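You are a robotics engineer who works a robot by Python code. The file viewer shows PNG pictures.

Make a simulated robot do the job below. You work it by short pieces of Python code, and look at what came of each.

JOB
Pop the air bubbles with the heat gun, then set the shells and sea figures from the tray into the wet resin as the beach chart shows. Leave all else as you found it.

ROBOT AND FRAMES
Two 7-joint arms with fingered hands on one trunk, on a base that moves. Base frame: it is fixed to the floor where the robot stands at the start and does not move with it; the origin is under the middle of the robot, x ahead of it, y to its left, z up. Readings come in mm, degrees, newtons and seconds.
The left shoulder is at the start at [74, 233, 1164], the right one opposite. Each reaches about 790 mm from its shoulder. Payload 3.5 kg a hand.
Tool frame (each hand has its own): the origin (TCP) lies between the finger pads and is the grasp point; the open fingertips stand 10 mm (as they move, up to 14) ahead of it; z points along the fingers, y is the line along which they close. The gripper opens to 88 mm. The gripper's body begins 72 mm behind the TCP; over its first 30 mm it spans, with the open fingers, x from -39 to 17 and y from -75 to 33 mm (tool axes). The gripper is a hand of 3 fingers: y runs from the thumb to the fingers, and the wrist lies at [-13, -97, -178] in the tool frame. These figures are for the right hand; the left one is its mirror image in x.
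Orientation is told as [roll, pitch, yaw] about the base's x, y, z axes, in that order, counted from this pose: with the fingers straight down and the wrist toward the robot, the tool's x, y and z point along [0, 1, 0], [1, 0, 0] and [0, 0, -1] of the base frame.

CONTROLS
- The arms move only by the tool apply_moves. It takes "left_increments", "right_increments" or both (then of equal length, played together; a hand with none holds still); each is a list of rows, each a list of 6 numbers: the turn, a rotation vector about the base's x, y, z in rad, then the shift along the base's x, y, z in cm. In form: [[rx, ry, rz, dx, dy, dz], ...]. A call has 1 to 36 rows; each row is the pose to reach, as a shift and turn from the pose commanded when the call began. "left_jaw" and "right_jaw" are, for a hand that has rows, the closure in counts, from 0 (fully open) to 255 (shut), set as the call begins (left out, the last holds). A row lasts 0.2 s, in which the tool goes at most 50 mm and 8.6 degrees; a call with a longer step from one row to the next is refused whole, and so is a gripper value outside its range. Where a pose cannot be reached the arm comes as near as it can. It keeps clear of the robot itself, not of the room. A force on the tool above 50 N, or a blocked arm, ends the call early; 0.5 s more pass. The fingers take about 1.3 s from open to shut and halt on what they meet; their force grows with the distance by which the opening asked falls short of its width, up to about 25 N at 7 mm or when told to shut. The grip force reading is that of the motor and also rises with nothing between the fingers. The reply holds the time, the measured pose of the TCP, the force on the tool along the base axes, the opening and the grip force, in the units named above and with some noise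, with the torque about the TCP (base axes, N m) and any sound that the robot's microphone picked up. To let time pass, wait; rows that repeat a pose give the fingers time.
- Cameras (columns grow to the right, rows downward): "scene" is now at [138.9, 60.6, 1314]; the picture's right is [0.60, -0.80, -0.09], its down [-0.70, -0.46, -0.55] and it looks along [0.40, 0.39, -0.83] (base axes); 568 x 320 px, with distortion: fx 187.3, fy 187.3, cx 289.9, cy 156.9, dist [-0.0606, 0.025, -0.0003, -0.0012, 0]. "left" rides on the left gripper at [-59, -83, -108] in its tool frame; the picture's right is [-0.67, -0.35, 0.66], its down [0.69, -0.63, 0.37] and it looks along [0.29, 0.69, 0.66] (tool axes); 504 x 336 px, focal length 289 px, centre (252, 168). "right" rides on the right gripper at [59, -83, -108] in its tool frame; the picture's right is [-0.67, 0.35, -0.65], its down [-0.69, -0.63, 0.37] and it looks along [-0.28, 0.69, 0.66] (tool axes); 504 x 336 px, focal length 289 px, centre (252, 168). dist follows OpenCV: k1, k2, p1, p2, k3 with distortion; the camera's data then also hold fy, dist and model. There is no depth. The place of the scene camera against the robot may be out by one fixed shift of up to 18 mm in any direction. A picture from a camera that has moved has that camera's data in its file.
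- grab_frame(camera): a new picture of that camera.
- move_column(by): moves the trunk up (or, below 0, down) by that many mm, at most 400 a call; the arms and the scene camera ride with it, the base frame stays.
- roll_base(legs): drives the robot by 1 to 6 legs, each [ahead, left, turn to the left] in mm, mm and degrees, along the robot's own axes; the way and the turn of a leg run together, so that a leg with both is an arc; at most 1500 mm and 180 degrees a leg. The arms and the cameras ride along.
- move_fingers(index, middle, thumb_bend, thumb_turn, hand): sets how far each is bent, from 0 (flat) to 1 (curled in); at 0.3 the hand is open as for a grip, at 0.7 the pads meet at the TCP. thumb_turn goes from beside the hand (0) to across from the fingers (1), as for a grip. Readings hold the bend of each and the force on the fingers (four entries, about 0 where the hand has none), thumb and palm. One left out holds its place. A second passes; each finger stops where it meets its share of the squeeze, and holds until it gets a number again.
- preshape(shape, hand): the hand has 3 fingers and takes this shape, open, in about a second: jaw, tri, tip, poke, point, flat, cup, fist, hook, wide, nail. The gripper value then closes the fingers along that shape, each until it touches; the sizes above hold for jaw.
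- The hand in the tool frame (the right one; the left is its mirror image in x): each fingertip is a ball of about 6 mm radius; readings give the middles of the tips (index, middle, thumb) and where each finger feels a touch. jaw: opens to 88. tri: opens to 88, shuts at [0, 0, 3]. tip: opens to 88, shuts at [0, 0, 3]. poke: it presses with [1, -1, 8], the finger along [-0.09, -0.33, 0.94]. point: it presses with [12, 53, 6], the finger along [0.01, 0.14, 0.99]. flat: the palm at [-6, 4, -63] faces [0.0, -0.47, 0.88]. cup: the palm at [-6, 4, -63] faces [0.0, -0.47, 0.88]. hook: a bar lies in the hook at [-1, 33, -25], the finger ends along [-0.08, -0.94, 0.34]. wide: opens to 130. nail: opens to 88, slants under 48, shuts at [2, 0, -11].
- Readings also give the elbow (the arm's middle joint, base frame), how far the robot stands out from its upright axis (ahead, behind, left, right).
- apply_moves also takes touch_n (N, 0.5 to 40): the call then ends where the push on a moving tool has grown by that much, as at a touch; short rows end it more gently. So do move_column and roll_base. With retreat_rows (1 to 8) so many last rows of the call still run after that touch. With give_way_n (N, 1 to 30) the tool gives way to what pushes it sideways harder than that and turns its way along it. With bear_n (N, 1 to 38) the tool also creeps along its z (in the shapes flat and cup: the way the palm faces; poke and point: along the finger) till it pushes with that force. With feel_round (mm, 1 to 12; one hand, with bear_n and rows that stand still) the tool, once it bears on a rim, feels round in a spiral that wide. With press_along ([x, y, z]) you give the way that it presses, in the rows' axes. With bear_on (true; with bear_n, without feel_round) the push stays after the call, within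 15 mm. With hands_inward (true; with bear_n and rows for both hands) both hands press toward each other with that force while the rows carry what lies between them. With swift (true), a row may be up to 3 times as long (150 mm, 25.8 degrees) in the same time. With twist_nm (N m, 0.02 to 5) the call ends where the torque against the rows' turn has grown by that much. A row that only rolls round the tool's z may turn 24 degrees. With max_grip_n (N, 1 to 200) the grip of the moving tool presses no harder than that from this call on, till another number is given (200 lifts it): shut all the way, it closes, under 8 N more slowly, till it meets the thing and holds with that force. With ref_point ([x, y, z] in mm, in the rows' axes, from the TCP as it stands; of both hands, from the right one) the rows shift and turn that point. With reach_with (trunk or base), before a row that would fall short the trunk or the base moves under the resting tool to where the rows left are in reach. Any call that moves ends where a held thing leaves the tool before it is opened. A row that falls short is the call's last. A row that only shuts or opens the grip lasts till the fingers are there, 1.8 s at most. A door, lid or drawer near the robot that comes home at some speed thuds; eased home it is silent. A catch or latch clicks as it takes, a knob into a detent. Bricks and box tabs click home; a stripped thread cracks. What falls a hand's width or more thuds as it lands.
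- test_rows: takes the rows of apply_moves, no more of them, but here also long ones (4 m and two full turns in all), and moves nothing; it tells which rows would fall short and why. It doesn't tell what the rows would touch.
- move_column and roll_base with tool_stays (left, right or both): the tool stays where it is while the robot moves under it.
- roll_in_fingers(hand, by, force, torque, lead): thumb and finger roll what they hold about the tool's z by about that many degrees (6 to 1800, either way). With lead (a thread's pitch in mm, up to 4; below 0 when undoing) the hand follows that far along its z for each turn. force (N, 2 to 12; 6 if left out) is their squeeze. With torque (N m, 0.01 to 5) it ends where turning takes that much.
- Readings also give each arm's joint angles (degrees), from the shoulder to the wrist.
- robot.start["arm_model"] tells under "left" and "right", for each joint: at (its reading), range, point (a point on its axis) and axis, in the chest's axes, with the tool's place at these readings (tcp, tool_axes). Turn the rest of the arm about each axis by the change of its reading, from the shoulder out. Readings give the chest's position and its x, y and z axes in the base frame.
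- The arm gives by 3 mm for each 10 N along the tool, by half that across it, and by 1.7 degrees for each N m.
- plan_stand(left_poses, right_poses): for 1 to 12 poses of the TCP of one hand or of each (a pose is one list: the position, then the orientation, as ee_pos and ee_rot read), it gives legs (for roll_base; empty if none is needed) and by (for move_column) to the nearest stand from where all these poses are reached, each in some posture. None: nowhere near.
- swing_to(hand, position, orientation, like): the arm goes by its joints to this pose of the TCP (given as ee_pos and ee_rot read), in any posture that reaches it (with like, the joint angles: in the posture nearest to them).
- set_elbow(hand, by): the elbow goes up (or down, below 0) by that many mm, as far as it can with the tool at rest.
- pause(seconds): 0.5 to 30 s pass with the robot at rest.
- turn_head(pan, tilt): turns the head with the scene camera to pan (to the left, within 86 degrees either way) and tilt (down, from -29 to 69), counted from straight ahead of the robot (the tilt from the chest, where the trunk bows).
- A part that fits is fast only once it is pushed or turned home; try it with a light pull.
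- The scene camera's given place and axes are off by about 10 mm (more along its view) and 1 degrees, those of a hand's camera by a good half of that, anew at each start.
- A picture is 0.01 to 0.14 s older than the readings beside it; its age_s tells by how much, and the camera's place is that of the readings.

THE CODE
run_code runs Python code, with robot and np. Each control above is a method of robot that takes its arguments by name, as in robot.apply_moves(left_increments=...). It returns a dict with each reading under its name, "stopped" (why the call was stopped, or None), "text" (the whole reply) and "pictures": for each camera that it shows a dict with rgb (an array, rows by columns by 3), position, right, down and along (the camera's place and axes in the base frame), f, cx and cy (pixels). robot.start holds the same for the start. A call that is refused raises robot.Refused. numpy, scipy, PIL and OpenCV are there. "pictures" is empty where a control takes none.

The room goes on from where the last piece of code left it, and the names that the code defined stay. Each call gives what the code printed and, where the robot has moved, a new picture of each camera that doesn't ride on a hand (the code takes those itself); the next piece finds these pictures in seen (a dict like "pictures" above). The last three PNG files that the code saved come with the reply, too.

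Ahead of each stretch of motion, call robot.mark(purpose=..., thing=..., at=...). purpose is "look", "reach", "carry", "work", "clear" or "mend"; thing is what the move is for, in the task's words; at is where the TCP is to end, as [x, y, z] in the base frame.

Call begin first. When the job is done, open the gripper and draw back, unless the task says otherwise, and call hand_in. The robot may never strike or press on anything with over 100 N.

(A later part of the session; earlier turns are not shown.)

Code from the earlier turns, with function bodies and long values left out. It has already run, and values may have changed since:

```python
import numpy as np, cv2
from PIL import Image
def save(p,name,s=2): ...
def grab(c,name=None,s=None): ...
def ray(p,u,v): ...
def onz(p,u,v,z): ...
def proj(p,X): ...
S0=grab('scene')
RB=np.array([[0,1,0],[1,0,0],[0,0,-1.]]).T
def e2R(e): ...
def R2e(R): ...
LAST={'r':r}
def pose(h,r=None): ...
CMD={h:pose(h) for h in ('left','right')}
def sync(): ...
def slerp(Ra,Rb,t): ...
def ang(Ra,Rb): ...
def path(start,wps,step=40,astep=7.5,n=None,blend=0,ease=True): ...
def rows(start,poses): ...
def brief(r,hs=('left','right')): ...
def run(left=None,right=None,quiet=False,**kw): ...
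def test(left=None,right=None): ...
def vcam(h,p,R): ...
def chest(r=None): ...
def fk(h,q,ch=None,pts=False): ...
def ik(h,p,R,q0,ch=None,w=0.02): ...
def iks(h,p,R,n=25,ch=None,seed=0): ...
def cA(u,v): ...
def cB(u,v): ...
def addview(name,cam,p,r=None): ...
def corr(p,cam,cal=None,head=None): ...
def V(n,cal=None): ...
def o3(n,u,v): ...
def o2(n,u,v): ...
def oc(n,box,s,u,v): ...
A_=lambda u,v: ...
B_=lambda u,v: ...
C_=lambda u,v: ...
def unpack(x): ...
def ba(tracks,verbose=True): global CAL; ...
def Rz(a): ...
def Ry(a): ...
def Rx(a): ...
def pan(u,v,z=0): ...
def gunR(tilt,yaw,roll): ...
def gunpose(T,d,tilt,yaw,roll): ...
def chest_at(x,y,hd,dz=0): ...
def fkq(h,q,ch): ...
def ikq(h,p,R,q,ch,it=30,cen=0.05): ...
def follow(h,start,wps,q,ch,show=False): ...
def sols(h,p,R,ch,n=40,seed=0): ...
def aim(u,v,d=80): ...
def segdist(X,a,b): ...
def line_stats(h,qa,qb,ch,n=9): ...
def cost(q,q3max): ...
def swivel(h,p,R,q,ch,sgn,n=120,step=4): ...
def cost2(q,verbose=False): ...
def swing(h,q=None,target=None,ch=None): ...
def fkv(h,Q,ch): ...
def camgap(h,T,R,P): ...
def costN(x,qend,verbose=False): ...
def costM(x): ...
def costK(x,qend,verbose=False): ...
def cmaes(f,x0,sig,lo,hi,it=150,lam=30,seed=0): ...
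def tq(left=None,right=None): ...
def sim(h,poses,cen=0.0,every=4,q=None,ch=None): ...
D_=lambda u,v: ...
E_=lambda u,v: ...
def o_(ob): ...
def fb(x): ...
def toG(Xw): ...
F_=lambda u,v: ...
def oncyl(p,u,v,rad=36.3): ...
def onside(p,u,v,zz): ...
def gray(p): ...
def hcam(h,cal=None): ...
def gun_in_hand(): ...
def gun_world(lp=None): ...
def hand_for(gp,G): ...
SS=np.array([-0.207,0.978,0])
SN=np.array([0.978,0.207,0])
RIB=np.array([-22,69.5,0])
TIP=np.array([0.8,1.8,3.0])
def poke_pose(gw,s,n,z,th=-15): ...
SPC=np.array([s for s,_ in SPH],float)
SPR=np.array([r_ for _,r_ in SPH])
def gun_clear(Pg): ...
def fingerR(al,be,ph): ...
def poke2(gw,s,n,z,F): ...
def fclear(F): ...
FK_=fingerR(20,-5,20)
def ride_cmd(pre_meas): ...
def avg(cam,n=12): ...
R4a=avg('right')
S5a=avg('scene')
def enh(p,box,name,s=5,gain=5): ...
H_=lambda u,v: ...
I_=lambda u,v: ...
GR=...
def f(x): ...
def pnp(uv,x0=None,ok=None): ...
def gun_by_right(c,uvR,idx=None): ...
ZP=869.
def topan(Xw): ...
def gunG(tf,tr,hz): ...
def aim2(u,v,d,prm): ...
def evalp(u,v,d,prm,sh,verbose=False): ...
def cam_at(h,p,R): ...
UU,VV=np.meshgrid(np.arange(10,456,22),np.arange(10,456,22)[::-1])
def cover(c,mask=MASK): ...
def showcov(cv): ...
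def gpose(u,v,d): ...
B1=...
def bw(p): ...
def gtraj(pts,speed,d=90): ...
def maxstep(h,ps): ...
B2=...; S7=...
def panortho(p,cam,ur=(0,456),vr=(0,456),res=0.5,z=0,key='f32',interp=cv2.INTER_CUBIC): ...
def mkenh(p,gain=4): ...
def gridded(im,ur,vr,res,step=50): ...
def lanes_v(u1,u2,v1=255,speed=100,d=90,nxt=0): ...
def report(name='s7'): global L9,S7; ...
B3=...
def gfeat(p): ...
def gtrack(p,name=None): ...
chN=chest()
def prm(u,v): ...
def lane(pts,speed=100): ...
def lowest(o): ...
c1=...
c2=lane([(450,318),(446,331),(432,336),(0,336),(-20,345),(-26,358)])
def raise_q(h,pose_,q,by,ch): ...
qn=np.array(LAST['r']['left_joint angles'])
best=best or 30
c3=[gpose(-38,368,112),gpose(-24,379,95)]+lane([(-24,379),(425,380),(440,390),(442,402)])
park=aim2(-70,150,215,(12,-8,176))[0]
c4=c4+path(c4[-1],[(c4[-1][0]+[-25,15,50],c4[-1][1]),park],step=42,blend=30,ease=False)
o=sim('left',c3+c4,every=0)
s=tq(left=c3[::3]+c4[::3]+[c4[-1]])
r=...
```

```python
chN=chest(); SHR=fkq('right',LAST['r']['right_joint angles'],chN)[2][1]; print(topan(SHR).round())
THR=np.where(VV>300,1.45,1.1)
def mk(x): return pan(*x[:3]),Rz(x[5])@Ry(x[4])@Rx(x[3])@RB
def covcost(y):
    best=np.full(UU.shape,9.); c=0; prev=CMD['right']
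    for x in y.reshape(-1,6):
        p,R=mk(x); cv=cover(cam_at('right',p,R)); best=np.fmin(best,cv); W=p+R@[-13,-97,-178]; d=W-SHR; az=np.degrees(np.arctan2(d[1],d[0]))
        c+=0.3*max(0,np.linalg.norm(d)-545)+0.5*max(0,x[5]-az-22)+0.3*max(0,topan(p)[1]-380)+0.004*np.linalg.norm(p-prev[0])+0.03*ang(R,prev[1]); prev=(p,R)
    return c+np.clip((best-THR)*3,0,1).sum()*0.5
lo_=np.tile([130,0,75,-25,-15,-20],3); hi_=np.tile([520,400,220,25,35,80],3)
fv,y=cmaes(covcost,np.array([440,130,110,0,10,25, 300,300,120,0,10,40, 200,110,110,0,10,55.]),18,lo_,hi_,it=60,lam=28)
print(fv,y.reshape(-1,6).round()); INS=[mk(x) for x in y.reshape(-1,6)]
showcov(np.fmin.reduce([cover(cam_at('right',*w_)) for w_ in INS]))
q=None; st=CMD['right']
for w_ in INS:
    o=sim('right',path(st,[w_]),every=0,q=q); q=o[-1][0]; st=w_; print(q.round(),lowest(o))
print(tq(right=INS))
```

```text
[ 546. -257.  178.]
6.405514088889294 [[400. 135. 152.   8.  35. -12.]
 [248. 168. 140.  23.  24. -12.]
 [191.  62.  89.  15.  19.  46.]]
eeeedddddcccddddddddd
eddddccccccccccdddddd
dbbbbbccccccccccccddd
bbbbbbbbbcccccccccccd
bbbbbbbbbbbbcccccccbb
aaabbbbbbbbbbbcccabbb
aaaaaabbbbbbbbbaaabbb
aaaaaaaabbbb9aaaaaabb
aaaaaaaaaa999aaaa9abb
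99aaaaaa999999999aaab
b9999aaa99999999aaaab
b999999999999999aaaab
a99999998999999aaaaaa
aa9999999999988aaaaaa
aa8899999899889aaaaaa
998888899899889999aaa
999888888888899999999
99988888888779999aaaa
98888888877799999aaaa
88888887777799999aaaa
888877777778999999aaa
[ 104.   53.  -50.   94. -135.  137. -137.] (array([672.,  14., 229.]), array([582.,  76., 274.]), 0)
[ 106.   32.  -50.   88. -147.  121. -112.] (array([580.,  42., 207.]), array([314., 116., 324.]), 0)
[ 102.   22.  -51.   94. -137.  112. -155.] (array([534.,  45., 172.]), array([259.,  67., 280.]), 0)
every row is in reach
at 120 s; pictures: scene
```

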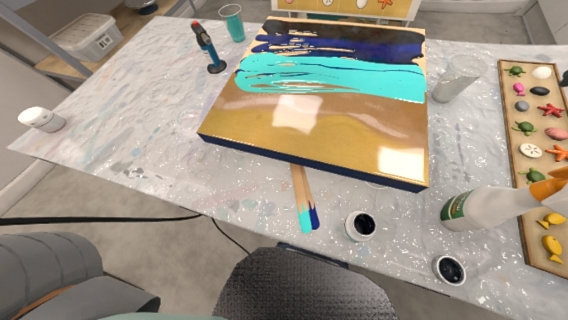

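```python
robot.mark(purpose='look',thing='air bubbles',at=list(map(float,INS[0][0])))
pm={h:pose(h) for h in ('left','right')}
r=robot.move_column(by=90,tool_stays='left'); LAST['r']=r; ride_cmd(pm); brief(r); print(r['chest position'])
INS[0]=(INS[0][0],slerp(INS[0][1],INS[1][1],0.0))
q=None; st=CMD['right']; oks=[]
for w_ in INS:
    o=sim('right',path(st,[w_]),every=0,q=q); q=o[-1][0]; st=w_; print(q.round(),lowest(o)); oks.append(lowest(o)[0][2])
s=tq(right=INS); print(s)
if s.startswith('every') and oks[0]>215:
    r=run(right=path(CMD['right'],[INS[0]],step=45,astep=8)); A1=avg('right',10); enh(A1,(0,0,504,336),'a.png',3,4)
```

```text
t 121.6 stopped None
left [607.4, 163.4, 1214.3] [-87.3, -7.1, 11.4] F [-0.4, 0.1, -7.8] T [0.07, -0.59, -0.06] w 76.3 g 24.9 ff [14.4, 12.6, 0.0, 0.1, 33.7, 0.0] 
   q [106.8, 117.8, -103.4, 110.5, 12.3, 49.5, 145.7] elb [192.2, 289.5, 1233.9]
right [814.2, -410.0, 1049.3] [-10.4, 0.0, 25.0] F [0.2, -0.7, -0.1] T [-0.02, 0.03, 0.01] w 0.0 g 0.1 ff [0.0, 0.1, 0.0, 0.1, 0.0, 0.0] 
   q [86.5, 82.8, -63.7, 111.7, -130.9, 81.4, -166.2] elb [548.7, -674.3, 1206.0]
  >> left_touch: [[-4.3, 34.7, -12.0], [9.4, 36.3, 5.5], [-1.2, -38.3, -3.4]]
[243.8, -231.4, 1137.3]
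[  82.   44.  -46.   91. -146.  131. -140.] (array([662., -19., 251.]), array([443., 139., 350.]), 0)
[  86.   25.  -51.   84. -154.  111. -113.] (array([577.,   1., 236.]), array([314., 116., 324.]), 0)
[  83.   17.  -55.   88. -143.  103. -160.] (array([536.,  -4., 204.]), array([259.,  67., 280.]), 0)
every row is in reach
t 125.4 stopped None
right [743.5, -233.0, 1021.7] [8.3, 35.0, -12.7] F [-1.0, -0.2, 0.1] T [0.0, 0.0, 0.01] w 0.0 g 0.1 ff [0.0, 0.1, 0.1, 0.0, 0.0, 0.0] 
   q [93.6, 52.3, -65.0, 92.3, -121.8, 110.5, -127.0] elb [633.6, -537.2, 1182.2]
  >> left_touch: [[-5.2, 35.0, -11.9], [10.2, 36.6, 5.6], [-0.1, -37.4, -3.1]]
  >> right joints allow a turn about the tool's z of: [80.0, -50.0]
at 125 s; pictures: scene, a.png
```

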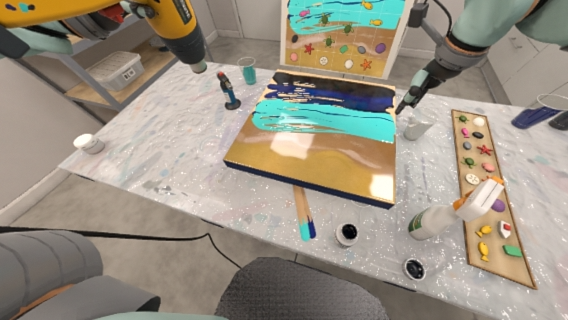

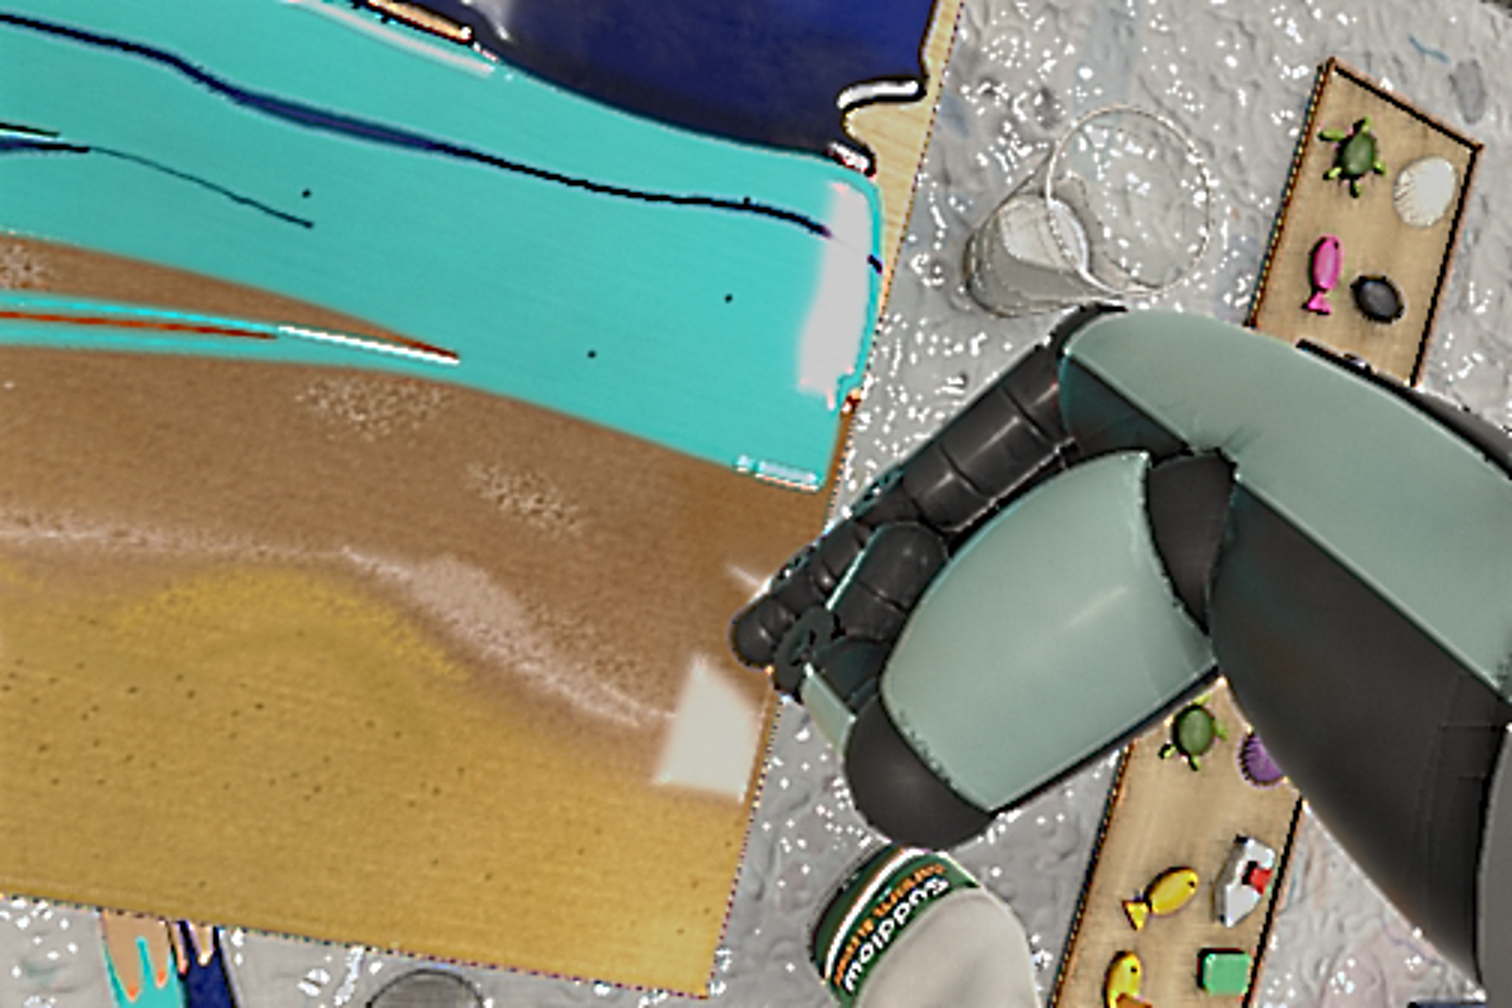

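```python
addview('A1','right',A1)
robot.mark(purpose='look',thing='air bubbles',at=list(map(float,INS[1][0])))
r=run(right=path(CMD['right'],[INS[1]],step=45,astep=8)); A2=avg('right',10); enh(A2,(0,0,504,336),'a.png',3,4); addview('A2','right',A2)
o=sim('right',path(CMD['right'],[INS[2]]),every=0); print(lowest(o))
if lowest(o)[0][2]>205:
    robot.mark(purpose='look',thing='air bubbles',at=list(map(float,INS[2][0])))
    r=run(right=path(CMD['right'],[INS[2]],step=45,astep=8)); A3=avg('right',10); enh(A3,(0,0,504,336),'b.png',3,4); addview('A3','right',A3)
```

```text
t 126.9 stopped None
right [746.7, -79.3, 1008.4] [22.8, 24.6, -12.2] F [0.2, -0.1, 0.0] T [-0.01, 0.01, -0.02] w 0.0 g 0.1 ff [0.1, 0.1, 0.1, 0.1, 0.1, 0.1] 
   q [93.6, 31.8, -63.3, 86.2, -137.5, 98.4, -102.1] elb [644.3, -433.2, 1153.1]
  >> left_touch: [[-5.2, 35.9, -12.1], [9.9, 36.0, 5.8], [-0.3, -38.1, -2.7]]
  >> right joints allow a turn about the tool's z of: [70.0, -70.0]
(array([555.,   3., 259.]), array([259.,  67., 280.]), 0)
t 129.3 stopped None
right [631.4, -41.4, 956.8] [14.8, 19.7, 46.2] F [0.3, 0.3, 0.3] T [0.0, -0.04, -0.02] w 0.0 g 0.0 ff [0.1, 0.0, 0.1, 0.1, 0.0, 0.0] 
   q [92.9, 23.9, -68.4, 89.9, -124.9, 86.7, -148.7] elb [638.4, -395.0, 1134.3]
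  >> left_touch: [[-5.0, 35.2, -12.4], [9.6, 36.2, 5.6], [-0.9, -38.3, -3.0]]
  >> right joints allow a turn about the tool's z of: [90.0, -20.0]
at 129 s; pictures: scene, a.png, b.png
```

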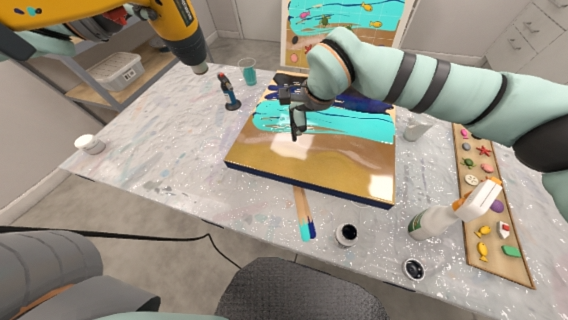

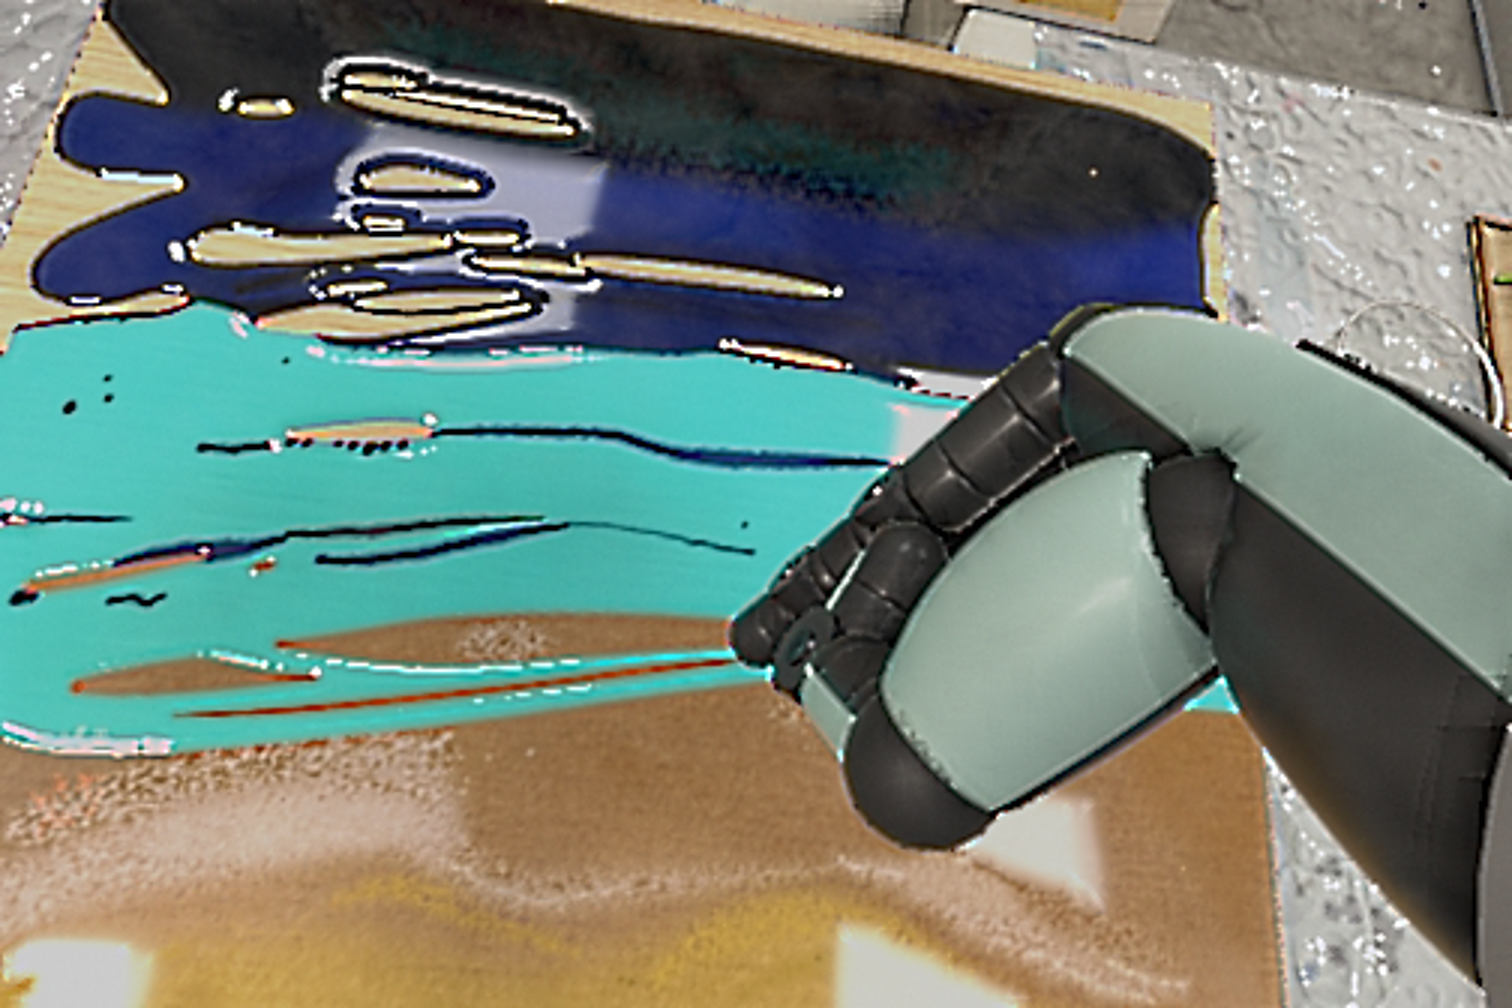

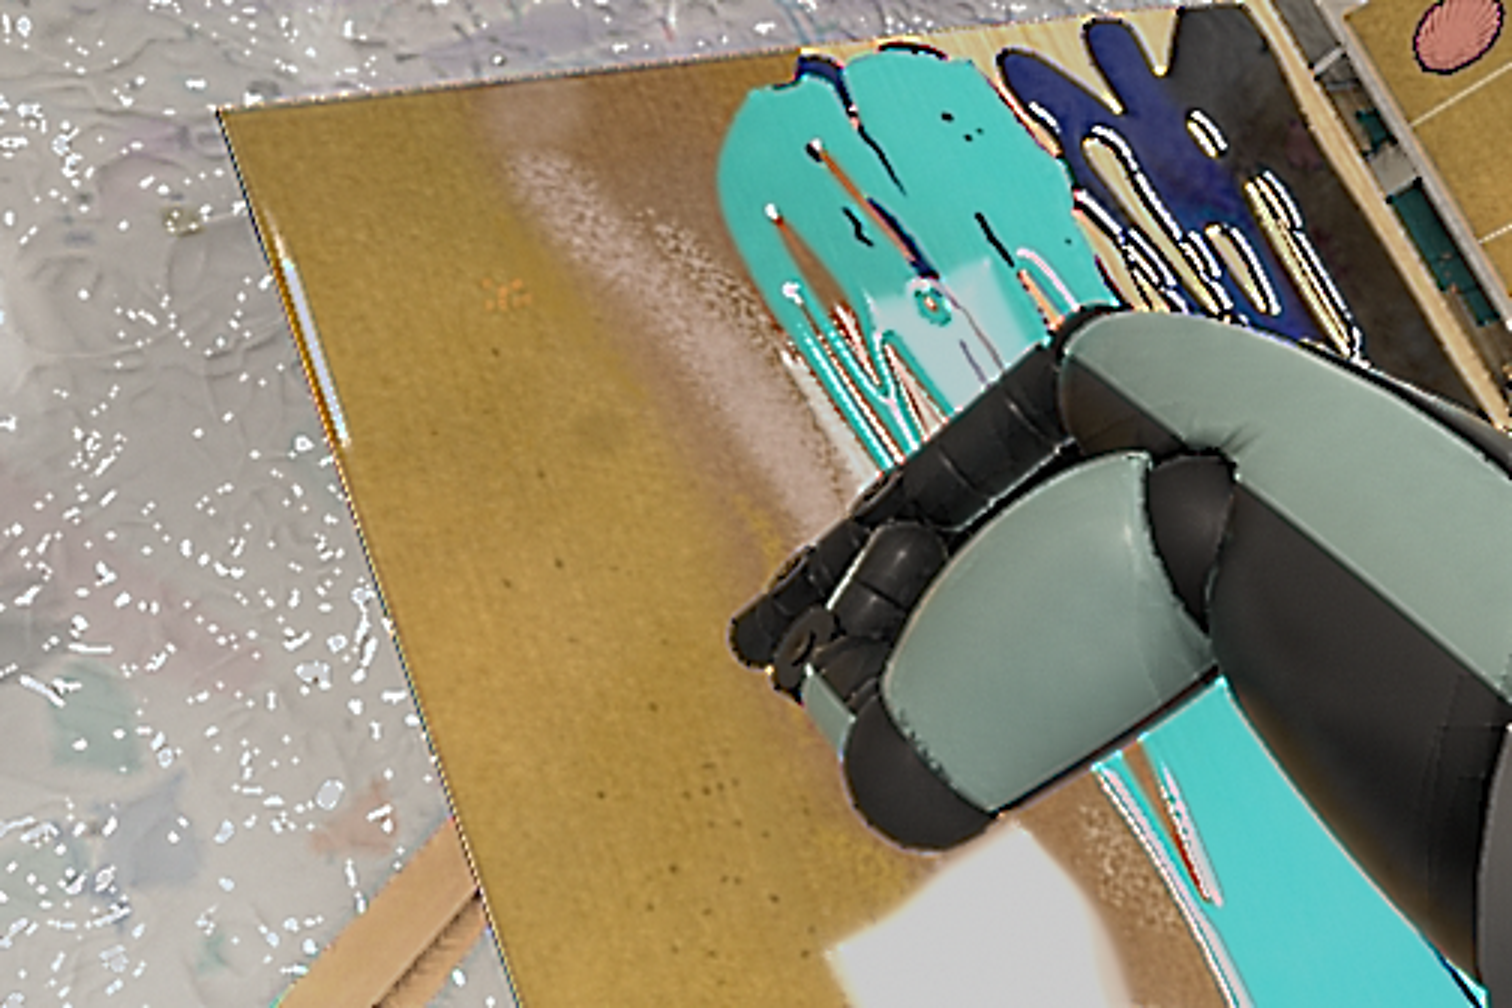

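```python
for p,uv in ((A2,(1093,172)),(A2,(529,752)),(A2,(286,360)),(A1,(591,354)),(A1,(728,298)),(A1,(306,194))): print(topan(onz(corr(p,'right'),*o3('',*uv)[1:],ZP)).round())
def patch(p,cam,u,v,w=35,res=0.2,key='f32'):
    return np.clip(panortho(p,cam,(u-w,u+w),(v-w,v+w),res,key=key),0,255).astype(np.uint8)
a=topan(onz(corr(A2,'right'),*o3('',1093,172)[1:],ZP))
row1=np.hstack([(255*(patch(p,'right',a[0]-10,a[1])/255.)**0.6).astype(np.uint8) for p in (B1,B3,A2,A2)])
row2=np.hstack([patch(mkenh(p,2.5),'right',199,140,key='enh') for p in (B1,B2,A1,A2)])
row3=np.hstack([patch(mkenh(p,2.5),'right',380,235,key='enh') for p in (B1,B3,A1,A1)])
Image.fromarray(np.vstack([row1,row2,row3])).save('a.png')
u,v=[int(round(x)) for x in o3('',1093,172)[1:]]; print(A2['f32'][v-1:v+2,u-1:u+2].round().astype(int).tolist())
```

```text
[399. 405.   0.]
[202. 144.   0.]
[100. 264.   0.]
[360. 204.   0.]
[400. 238.   0.]
[261. 226.   0.]
[[[63, 59, 55], [78, 72, 68], [61, 56, 54]], [[80, 75, 70], [116, 110, 104], [78, 73, 68]], [[65, 61, 57], [80, 75, 70], [62, 58, 55]]]
at 129 s; pictures: a.png
```

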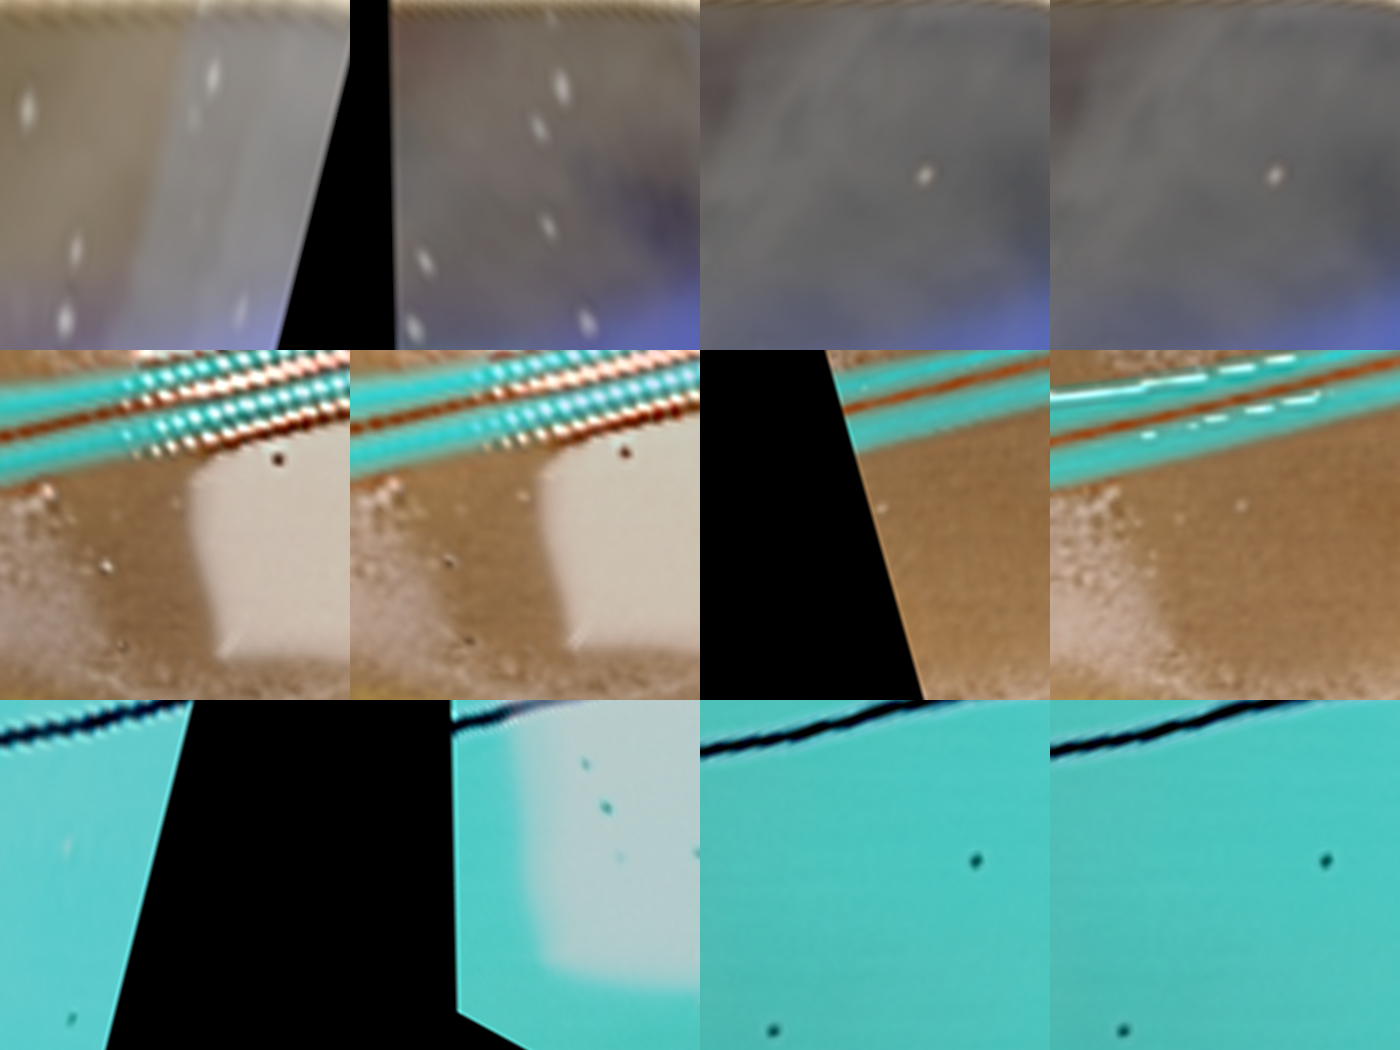

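```python
ur,vr=(300,470),(300,470)
ims=[gridded(255*(np.clip(panortho(p,'right',ur,vr,0.25),0,255)/255)**0.55,ur,vr,0.25,25) for p in (B3,A2)]
Image.fromarray(np.hstack(ims)).save('a.png')
S8=avg('scene',10); L10=avg('left',10); enh(L10,(0,0,260,140),'b.png',5,3)
```

```text
at 129 s; pictures: a.png, b.png
```

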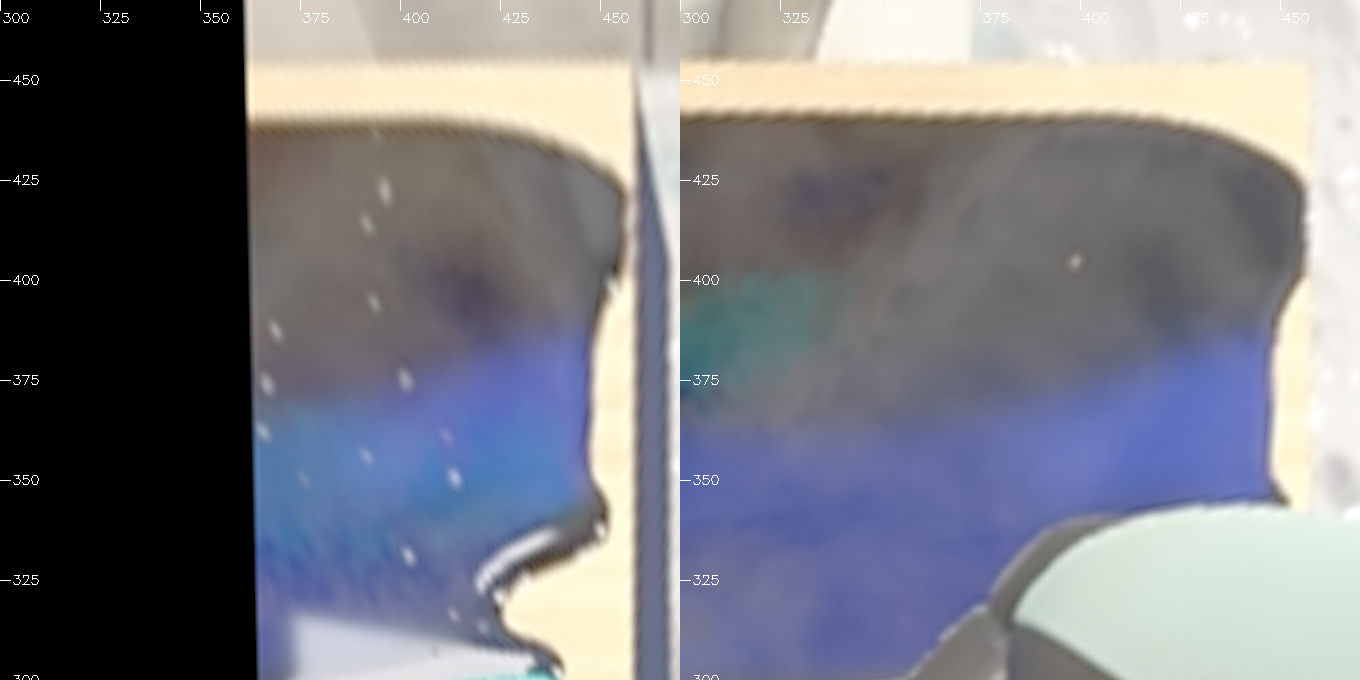

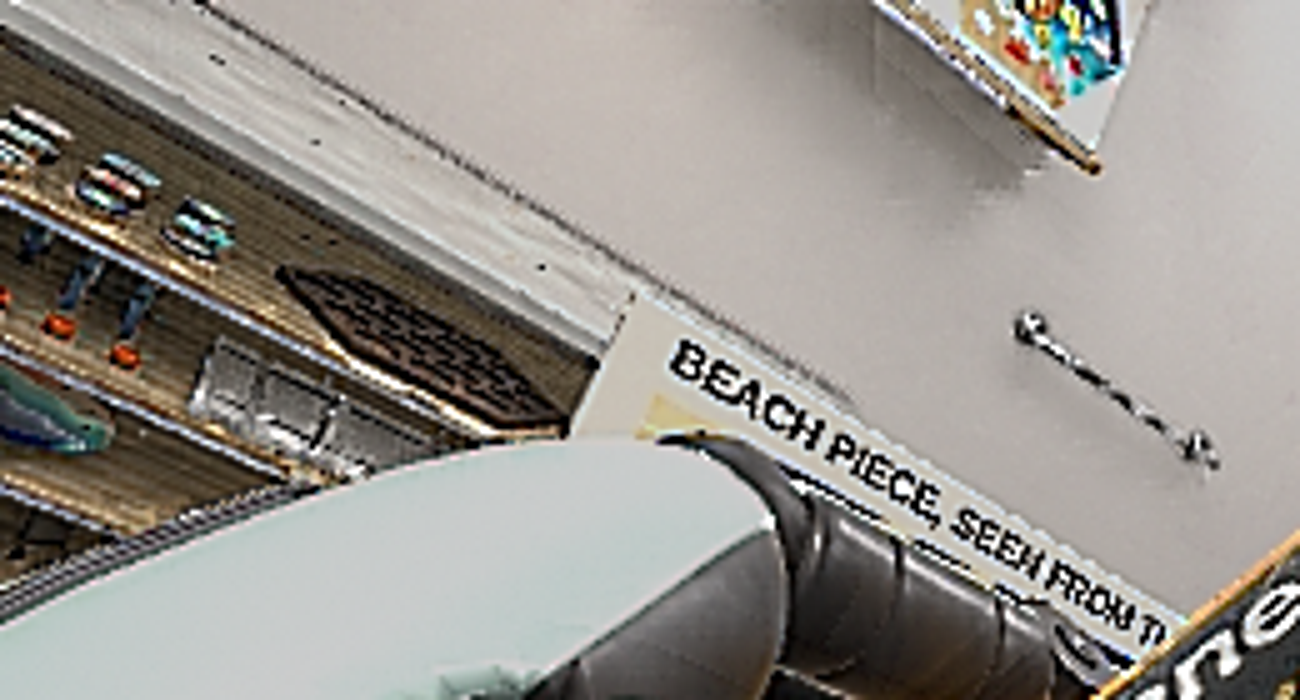

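```python
u,v=[int(round(x)) for x in o3('',1093,172)[1:]]
for nm,p in (('R4a',R4a),('B1',B1),('B3',B3),('A1',A1),('A2',A2),('A3',A3)):
    g=p['f32'].mean(2); print(nm,round(float(g[v,u]-np.median(g[v-2:v+3,u-2:u+3])),1),end='; ')
c=corr(A2,'right'); o,d=ray(c,u,v); Xh=onz(c,u,v,ZP); dm=d*[1,1,-1]; print('\ncam',topan(o).round(),'mirror ray',[topan(Xh+t*dm).round().tolist() for t in (100,200,400,1500,2500)])
ur,vr=(300,470),(300,470)
ims=[gridded(255*(np.clip(panortho(p,c_,ur,vr,0.36),0,255)/255)**0.55,ur,vr,0.36,25) for p,c_ in ((S5a,'scene'),(S8,'scene'),(S7,'scene'),(S0,'scene'),(B1,'right'),(B2,'right'))]
Image.fromarray(np.vstack([np.hstack(ims[:3]),np.hstack(ims[3:])])).save('a.png')
```

```text
R4a -0.7; B1 0.0; B3 -0.4; A1 -2.0; A2 54.9; A3 -6.5; 
cam [229. 142. 291.] mirror ray [[439.0, 466.0, 68.0], [478.0, 528.0, 136.0], [558.0, 651.0, 272.0], [995.0, 1327.0, 1022.0], [1393.0, 1942.0, 1703.0]]
at 129 s; pictures: a.png
```

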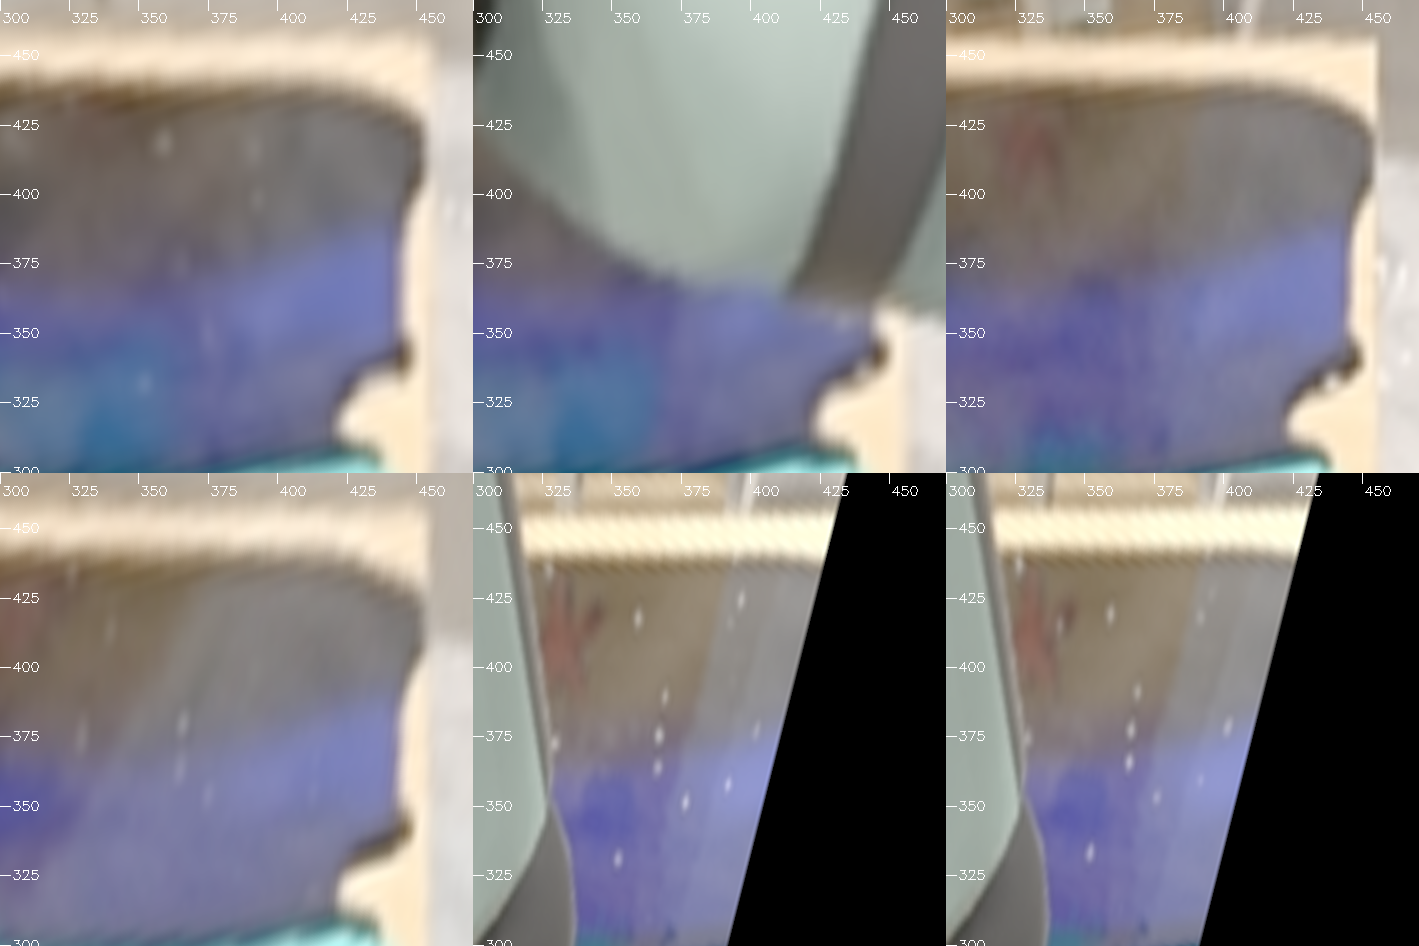

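```python
gwB=(np.array([630,80,1200.]),gunR(46,20,2))
holdB=hand_for(*gwB)
for pos,e in [((230,150,170),(12,14,-5)),((220,140,190),(15,10,0)),((230,150,180),(22,18,5))]:
    w_=mk(np.r_[pos,e]); print(pos,e); showcov(cover(cam_at('right',*w_))[:8])
```

```text
(230, 150, 170) (12, 14, -5)
.....eeeeeeffffffff..
...ddddeeeeeffffff...
..ccdddddeeeeeffff...
.cccccdddddeeeeef....
bbcccccdddddeeee.....
bbbbcccccdddddee.....
abbbbbcccccdddd......
aabbbbbcccccddd......
(220, 140, 190) (15, 10, 0)
fffffffffffffffff....
eeefffffffffffff.....
eeeeeeffffffffff.....
ddeeeeeefffffff......
ddddeeeeeeeffff......
dddddddeeeeeee.......
cccdddddddeee........
ccccccddddddd........
(230, 150, 180) (22, 18, 5)
.fffffffffffffff.....
eeeeeeeefffffff......
eeeeeeeeeeeeeee......
eeeeeeeeeeeeee.......
dddddddeeeeeee.......
ddddddddddddd........
ddddddddddddd........
cccccccddddd.........
at 129 s; pictures: none, as the robot has not moved
```

```python
I4=mk(np.r_[250,150,165,10,16,-8])
pr=path(CMD['right'],[I4],step=45,astep=8)
pl=path(CMD['left'],[holdB],n=len(pr)) if ang(CMD['left'][1],holdB[1])/len(pr)<7 else path(CMD['left'],[holdB])
print(len(pl),len(pr)); o=sim('right',pr,every=0); print(lowest(o)); o=sim('left',pl,every=0); print(o[-1][0].round(),lowest(o))
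n=max(len(pl),len(pr)); pl+= [pl[-1]]*(n-len(pl)); pr+=[pr[-1]]*(n-len(pr))
cl=[]
for (pL,RL),(p,R) in zip(pl,pr):
    g1,G1=gun_world((pL,RL)); cl.append(int((gun_clear((p+np.vstack([SPC,TIP])@R.T-g1)@G1)-np.r_[SPR,6]).min()))
print(cl); s=tq(left=pl,right=pr); print(s)
if s.startswith('every') and min(cl)>60:
    robot.mark(purpose='look',thing='air bubbles',at=list(map(float,I4[0])))
    r=run(left=pl,right=pr); A4=avg('right',10); enh(A4,(0,0,504,336),'a.png',3,4); addview('A4','right',A4); report()
    print((proj(corr(A4,'right'),pan(399,405))+.5)*3)
```

```text
8 8
(array([542.,   4., 266.]), array([262.,  68., 286.]), 0)
[ 104.  101. -116.  123.   62.   69.   55.] (array([-215., -299.,  364.]), array([-72.,  -7., 236.]), 0)
[168, 150, 132, 114, 97, 81, 67, 62]
every row is in reach
t 131.4 stopped None
left [626.8, 67.2, 1200.1] [-100.5, -39.5, 25.7] F [0.1, -0.6, -7.5] T [0.16, -0.48, -0.05] w 76.7 g 24.9 ff [12.3, 11.1, 0.1, 0.1, 33.0, 0.0] 
   q [104.4, 102.4, -114.8, 125.5, 63.4, 67.5, 53.4] elb [267.6, 299.6, 1236.0]
right [729.1, -83.0, 1033.9] [9.8, 16.0, -8.3] F [0.0, 0.0, 0.4] T [0.0, -0.02, 0.01] w 0.0 g 0.0 ff [0.0, 0.0, 0.0, 0.1, 0.0, 0.0] 
   q [105.8, 30.0, -72.1, 85.1, -136.2, 106.3, -112.5] elb [639.6, -407.2, 1206.9]
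  >> left_touch: [[-5.1, 34.3, -11.5], [9.2, 36.6, 5.2], [-2.5, -36.9, -3.7]]
  >> left joints allow a turn about the tool's z of: [280.0, -40.0]
  >> right joints allow a turn about the tool's z of: [70.0, -60.0]
gun in hand [ 0.   0.6 -6.5] [5.7 5.7 4.9] rms 0.51 n 15
nozzle [ 67. 175. 230.] hit [ 36. 402.   0.] cord exit [ 115. -167.  244.]
[[991.97557485 291.54497423]]
at 132 s; pictures: scene, a.png, s7.png
```

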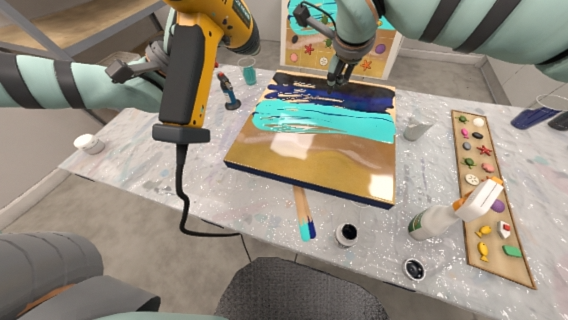

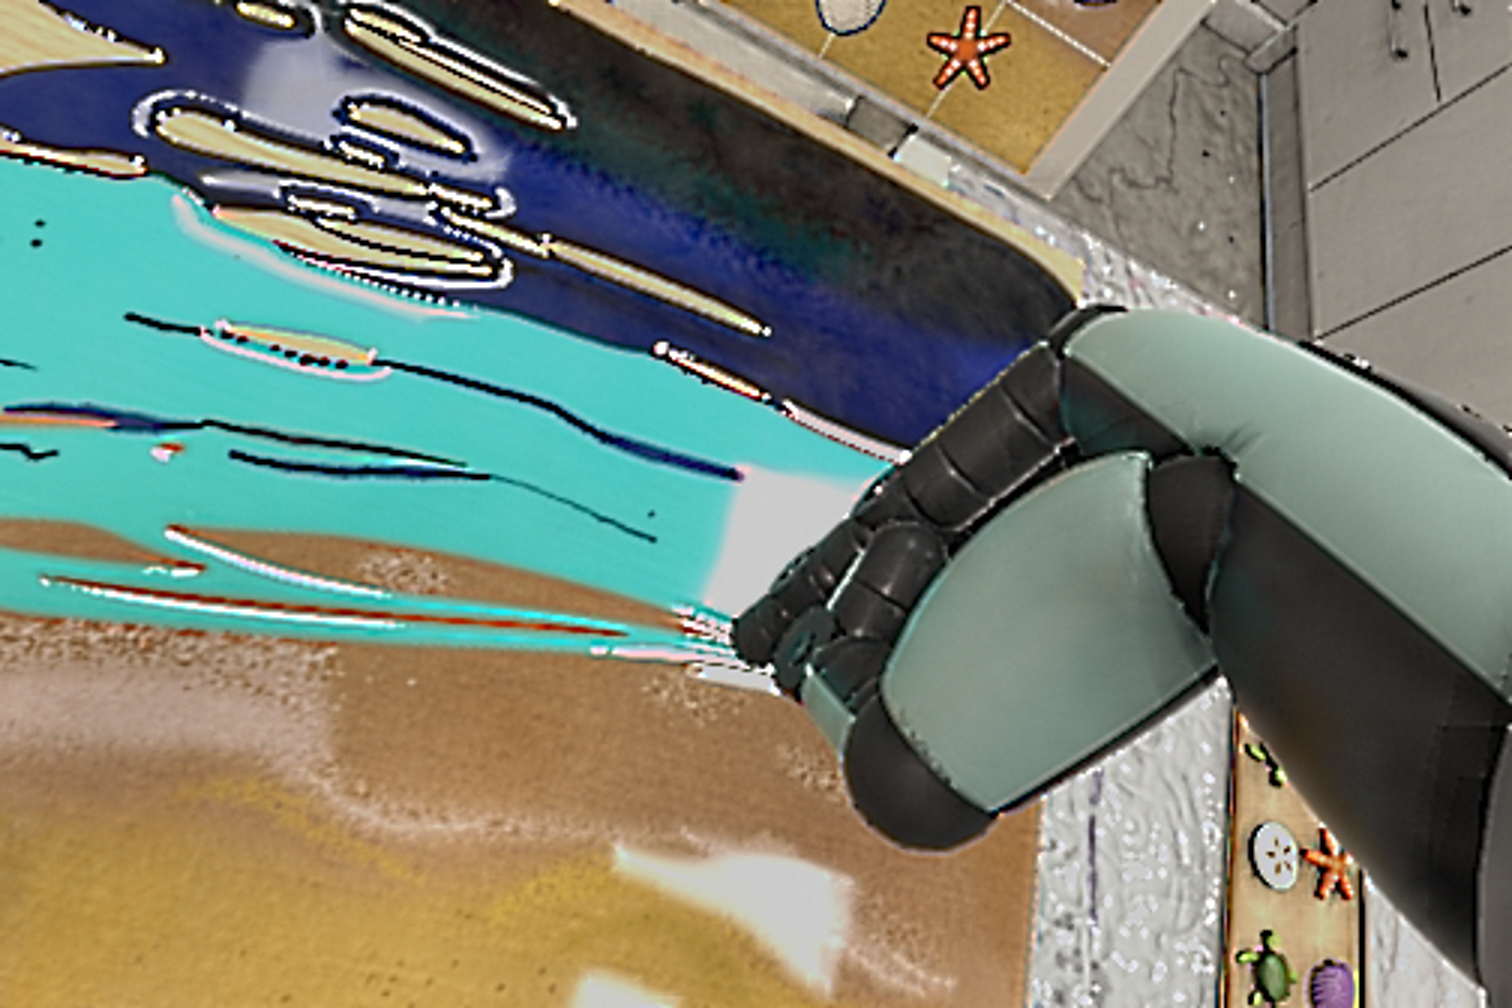

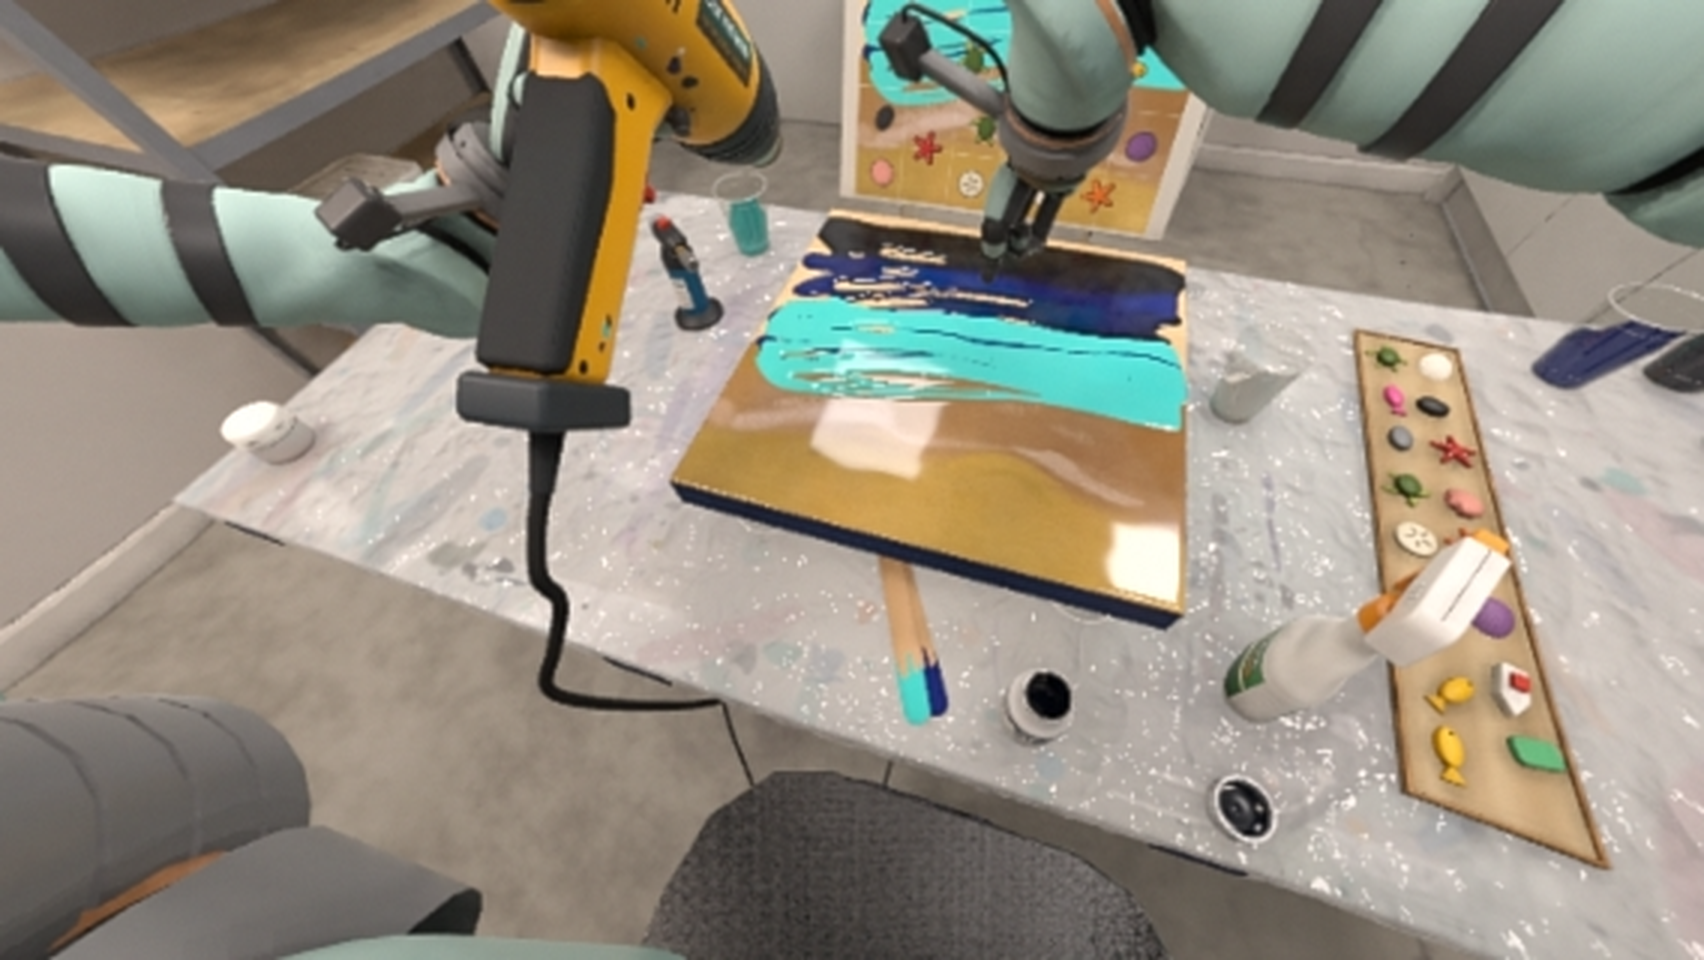

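```python
gp,G=gun_world(); gwS=(gp+G@np.array([1.0,1.6,-1.5]),G)
wait=poke2(gwS,28,16,-40,FK_); mid=poke2(gwS,28,45,-110,FK_)
pr=path(CMD['right'],[(mid[0],slerp(CMD['right'][1],wait[1],0.85)),wait],step=40,astep=8,blend=30)
o=sim('right',pr,every=0); print(o[-1][0].round(),lowest(o))
cl=[int((gun_clear((p+np.vstack([SPC,TIP])@R.T-gp)@G)-np.r_[SPR,6]).min()) for p,R in pr]; print(cl)
s=tq(right=pr+[poke2(gwS,27,8,-3,FK_),poke2(gwS,8,8,-3,FK_)]); print(s)
if s.startswith('every') and min(cl)>15 and lowest(o)[0][2]>200:
    robot.mark(purpose='reach',thing='heat gun switch',at=list(map(float,poke2(gwS,27,8,-3,FK_)[0])))
    r=run(right=pr); R7=grab('right'); gtrack(grab('left'))
    gp,G=gun_world(); im=cv2.resize(R7['rgb'],None,fx=3,fy=3,interpolation=cv2.INTER_CUBIC); c=corr(R7,'right')
    pts=np.array([RIB+SS*(13+a)+SN*b+[0,0,-7.5] for a,b in [(-10.8,-8),(-10.8,0),(-3.2,0),(-3.2,8.5),(3.2,8.5),(3.2,0),(10.8,0),(10.8,-8)]])
    cv2.polylines(im,[((proj(c,pts@G.T+gp)+.5)*3).astype(np.int32)],False,(0,255,0),1)
    for u,v in proj(c,GR[:9]@G.T+gp): cv2.circle(im,(int(3*u+1.5),int(3*v+1.5)),4,(0,255,0),1)
    Image.fromarray(im).save('a.png')
```

```text
[  74.   16.  -36.  114. -140.   91.  -33.] (array([552., -16., 167.]), array([320., -20., 352.]), 0)
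[60, 68, 77, 88, 98, 108, 116, 115, 110, 86, 47, 29]
every row is in reach
at 132 s; pictures: scene
```

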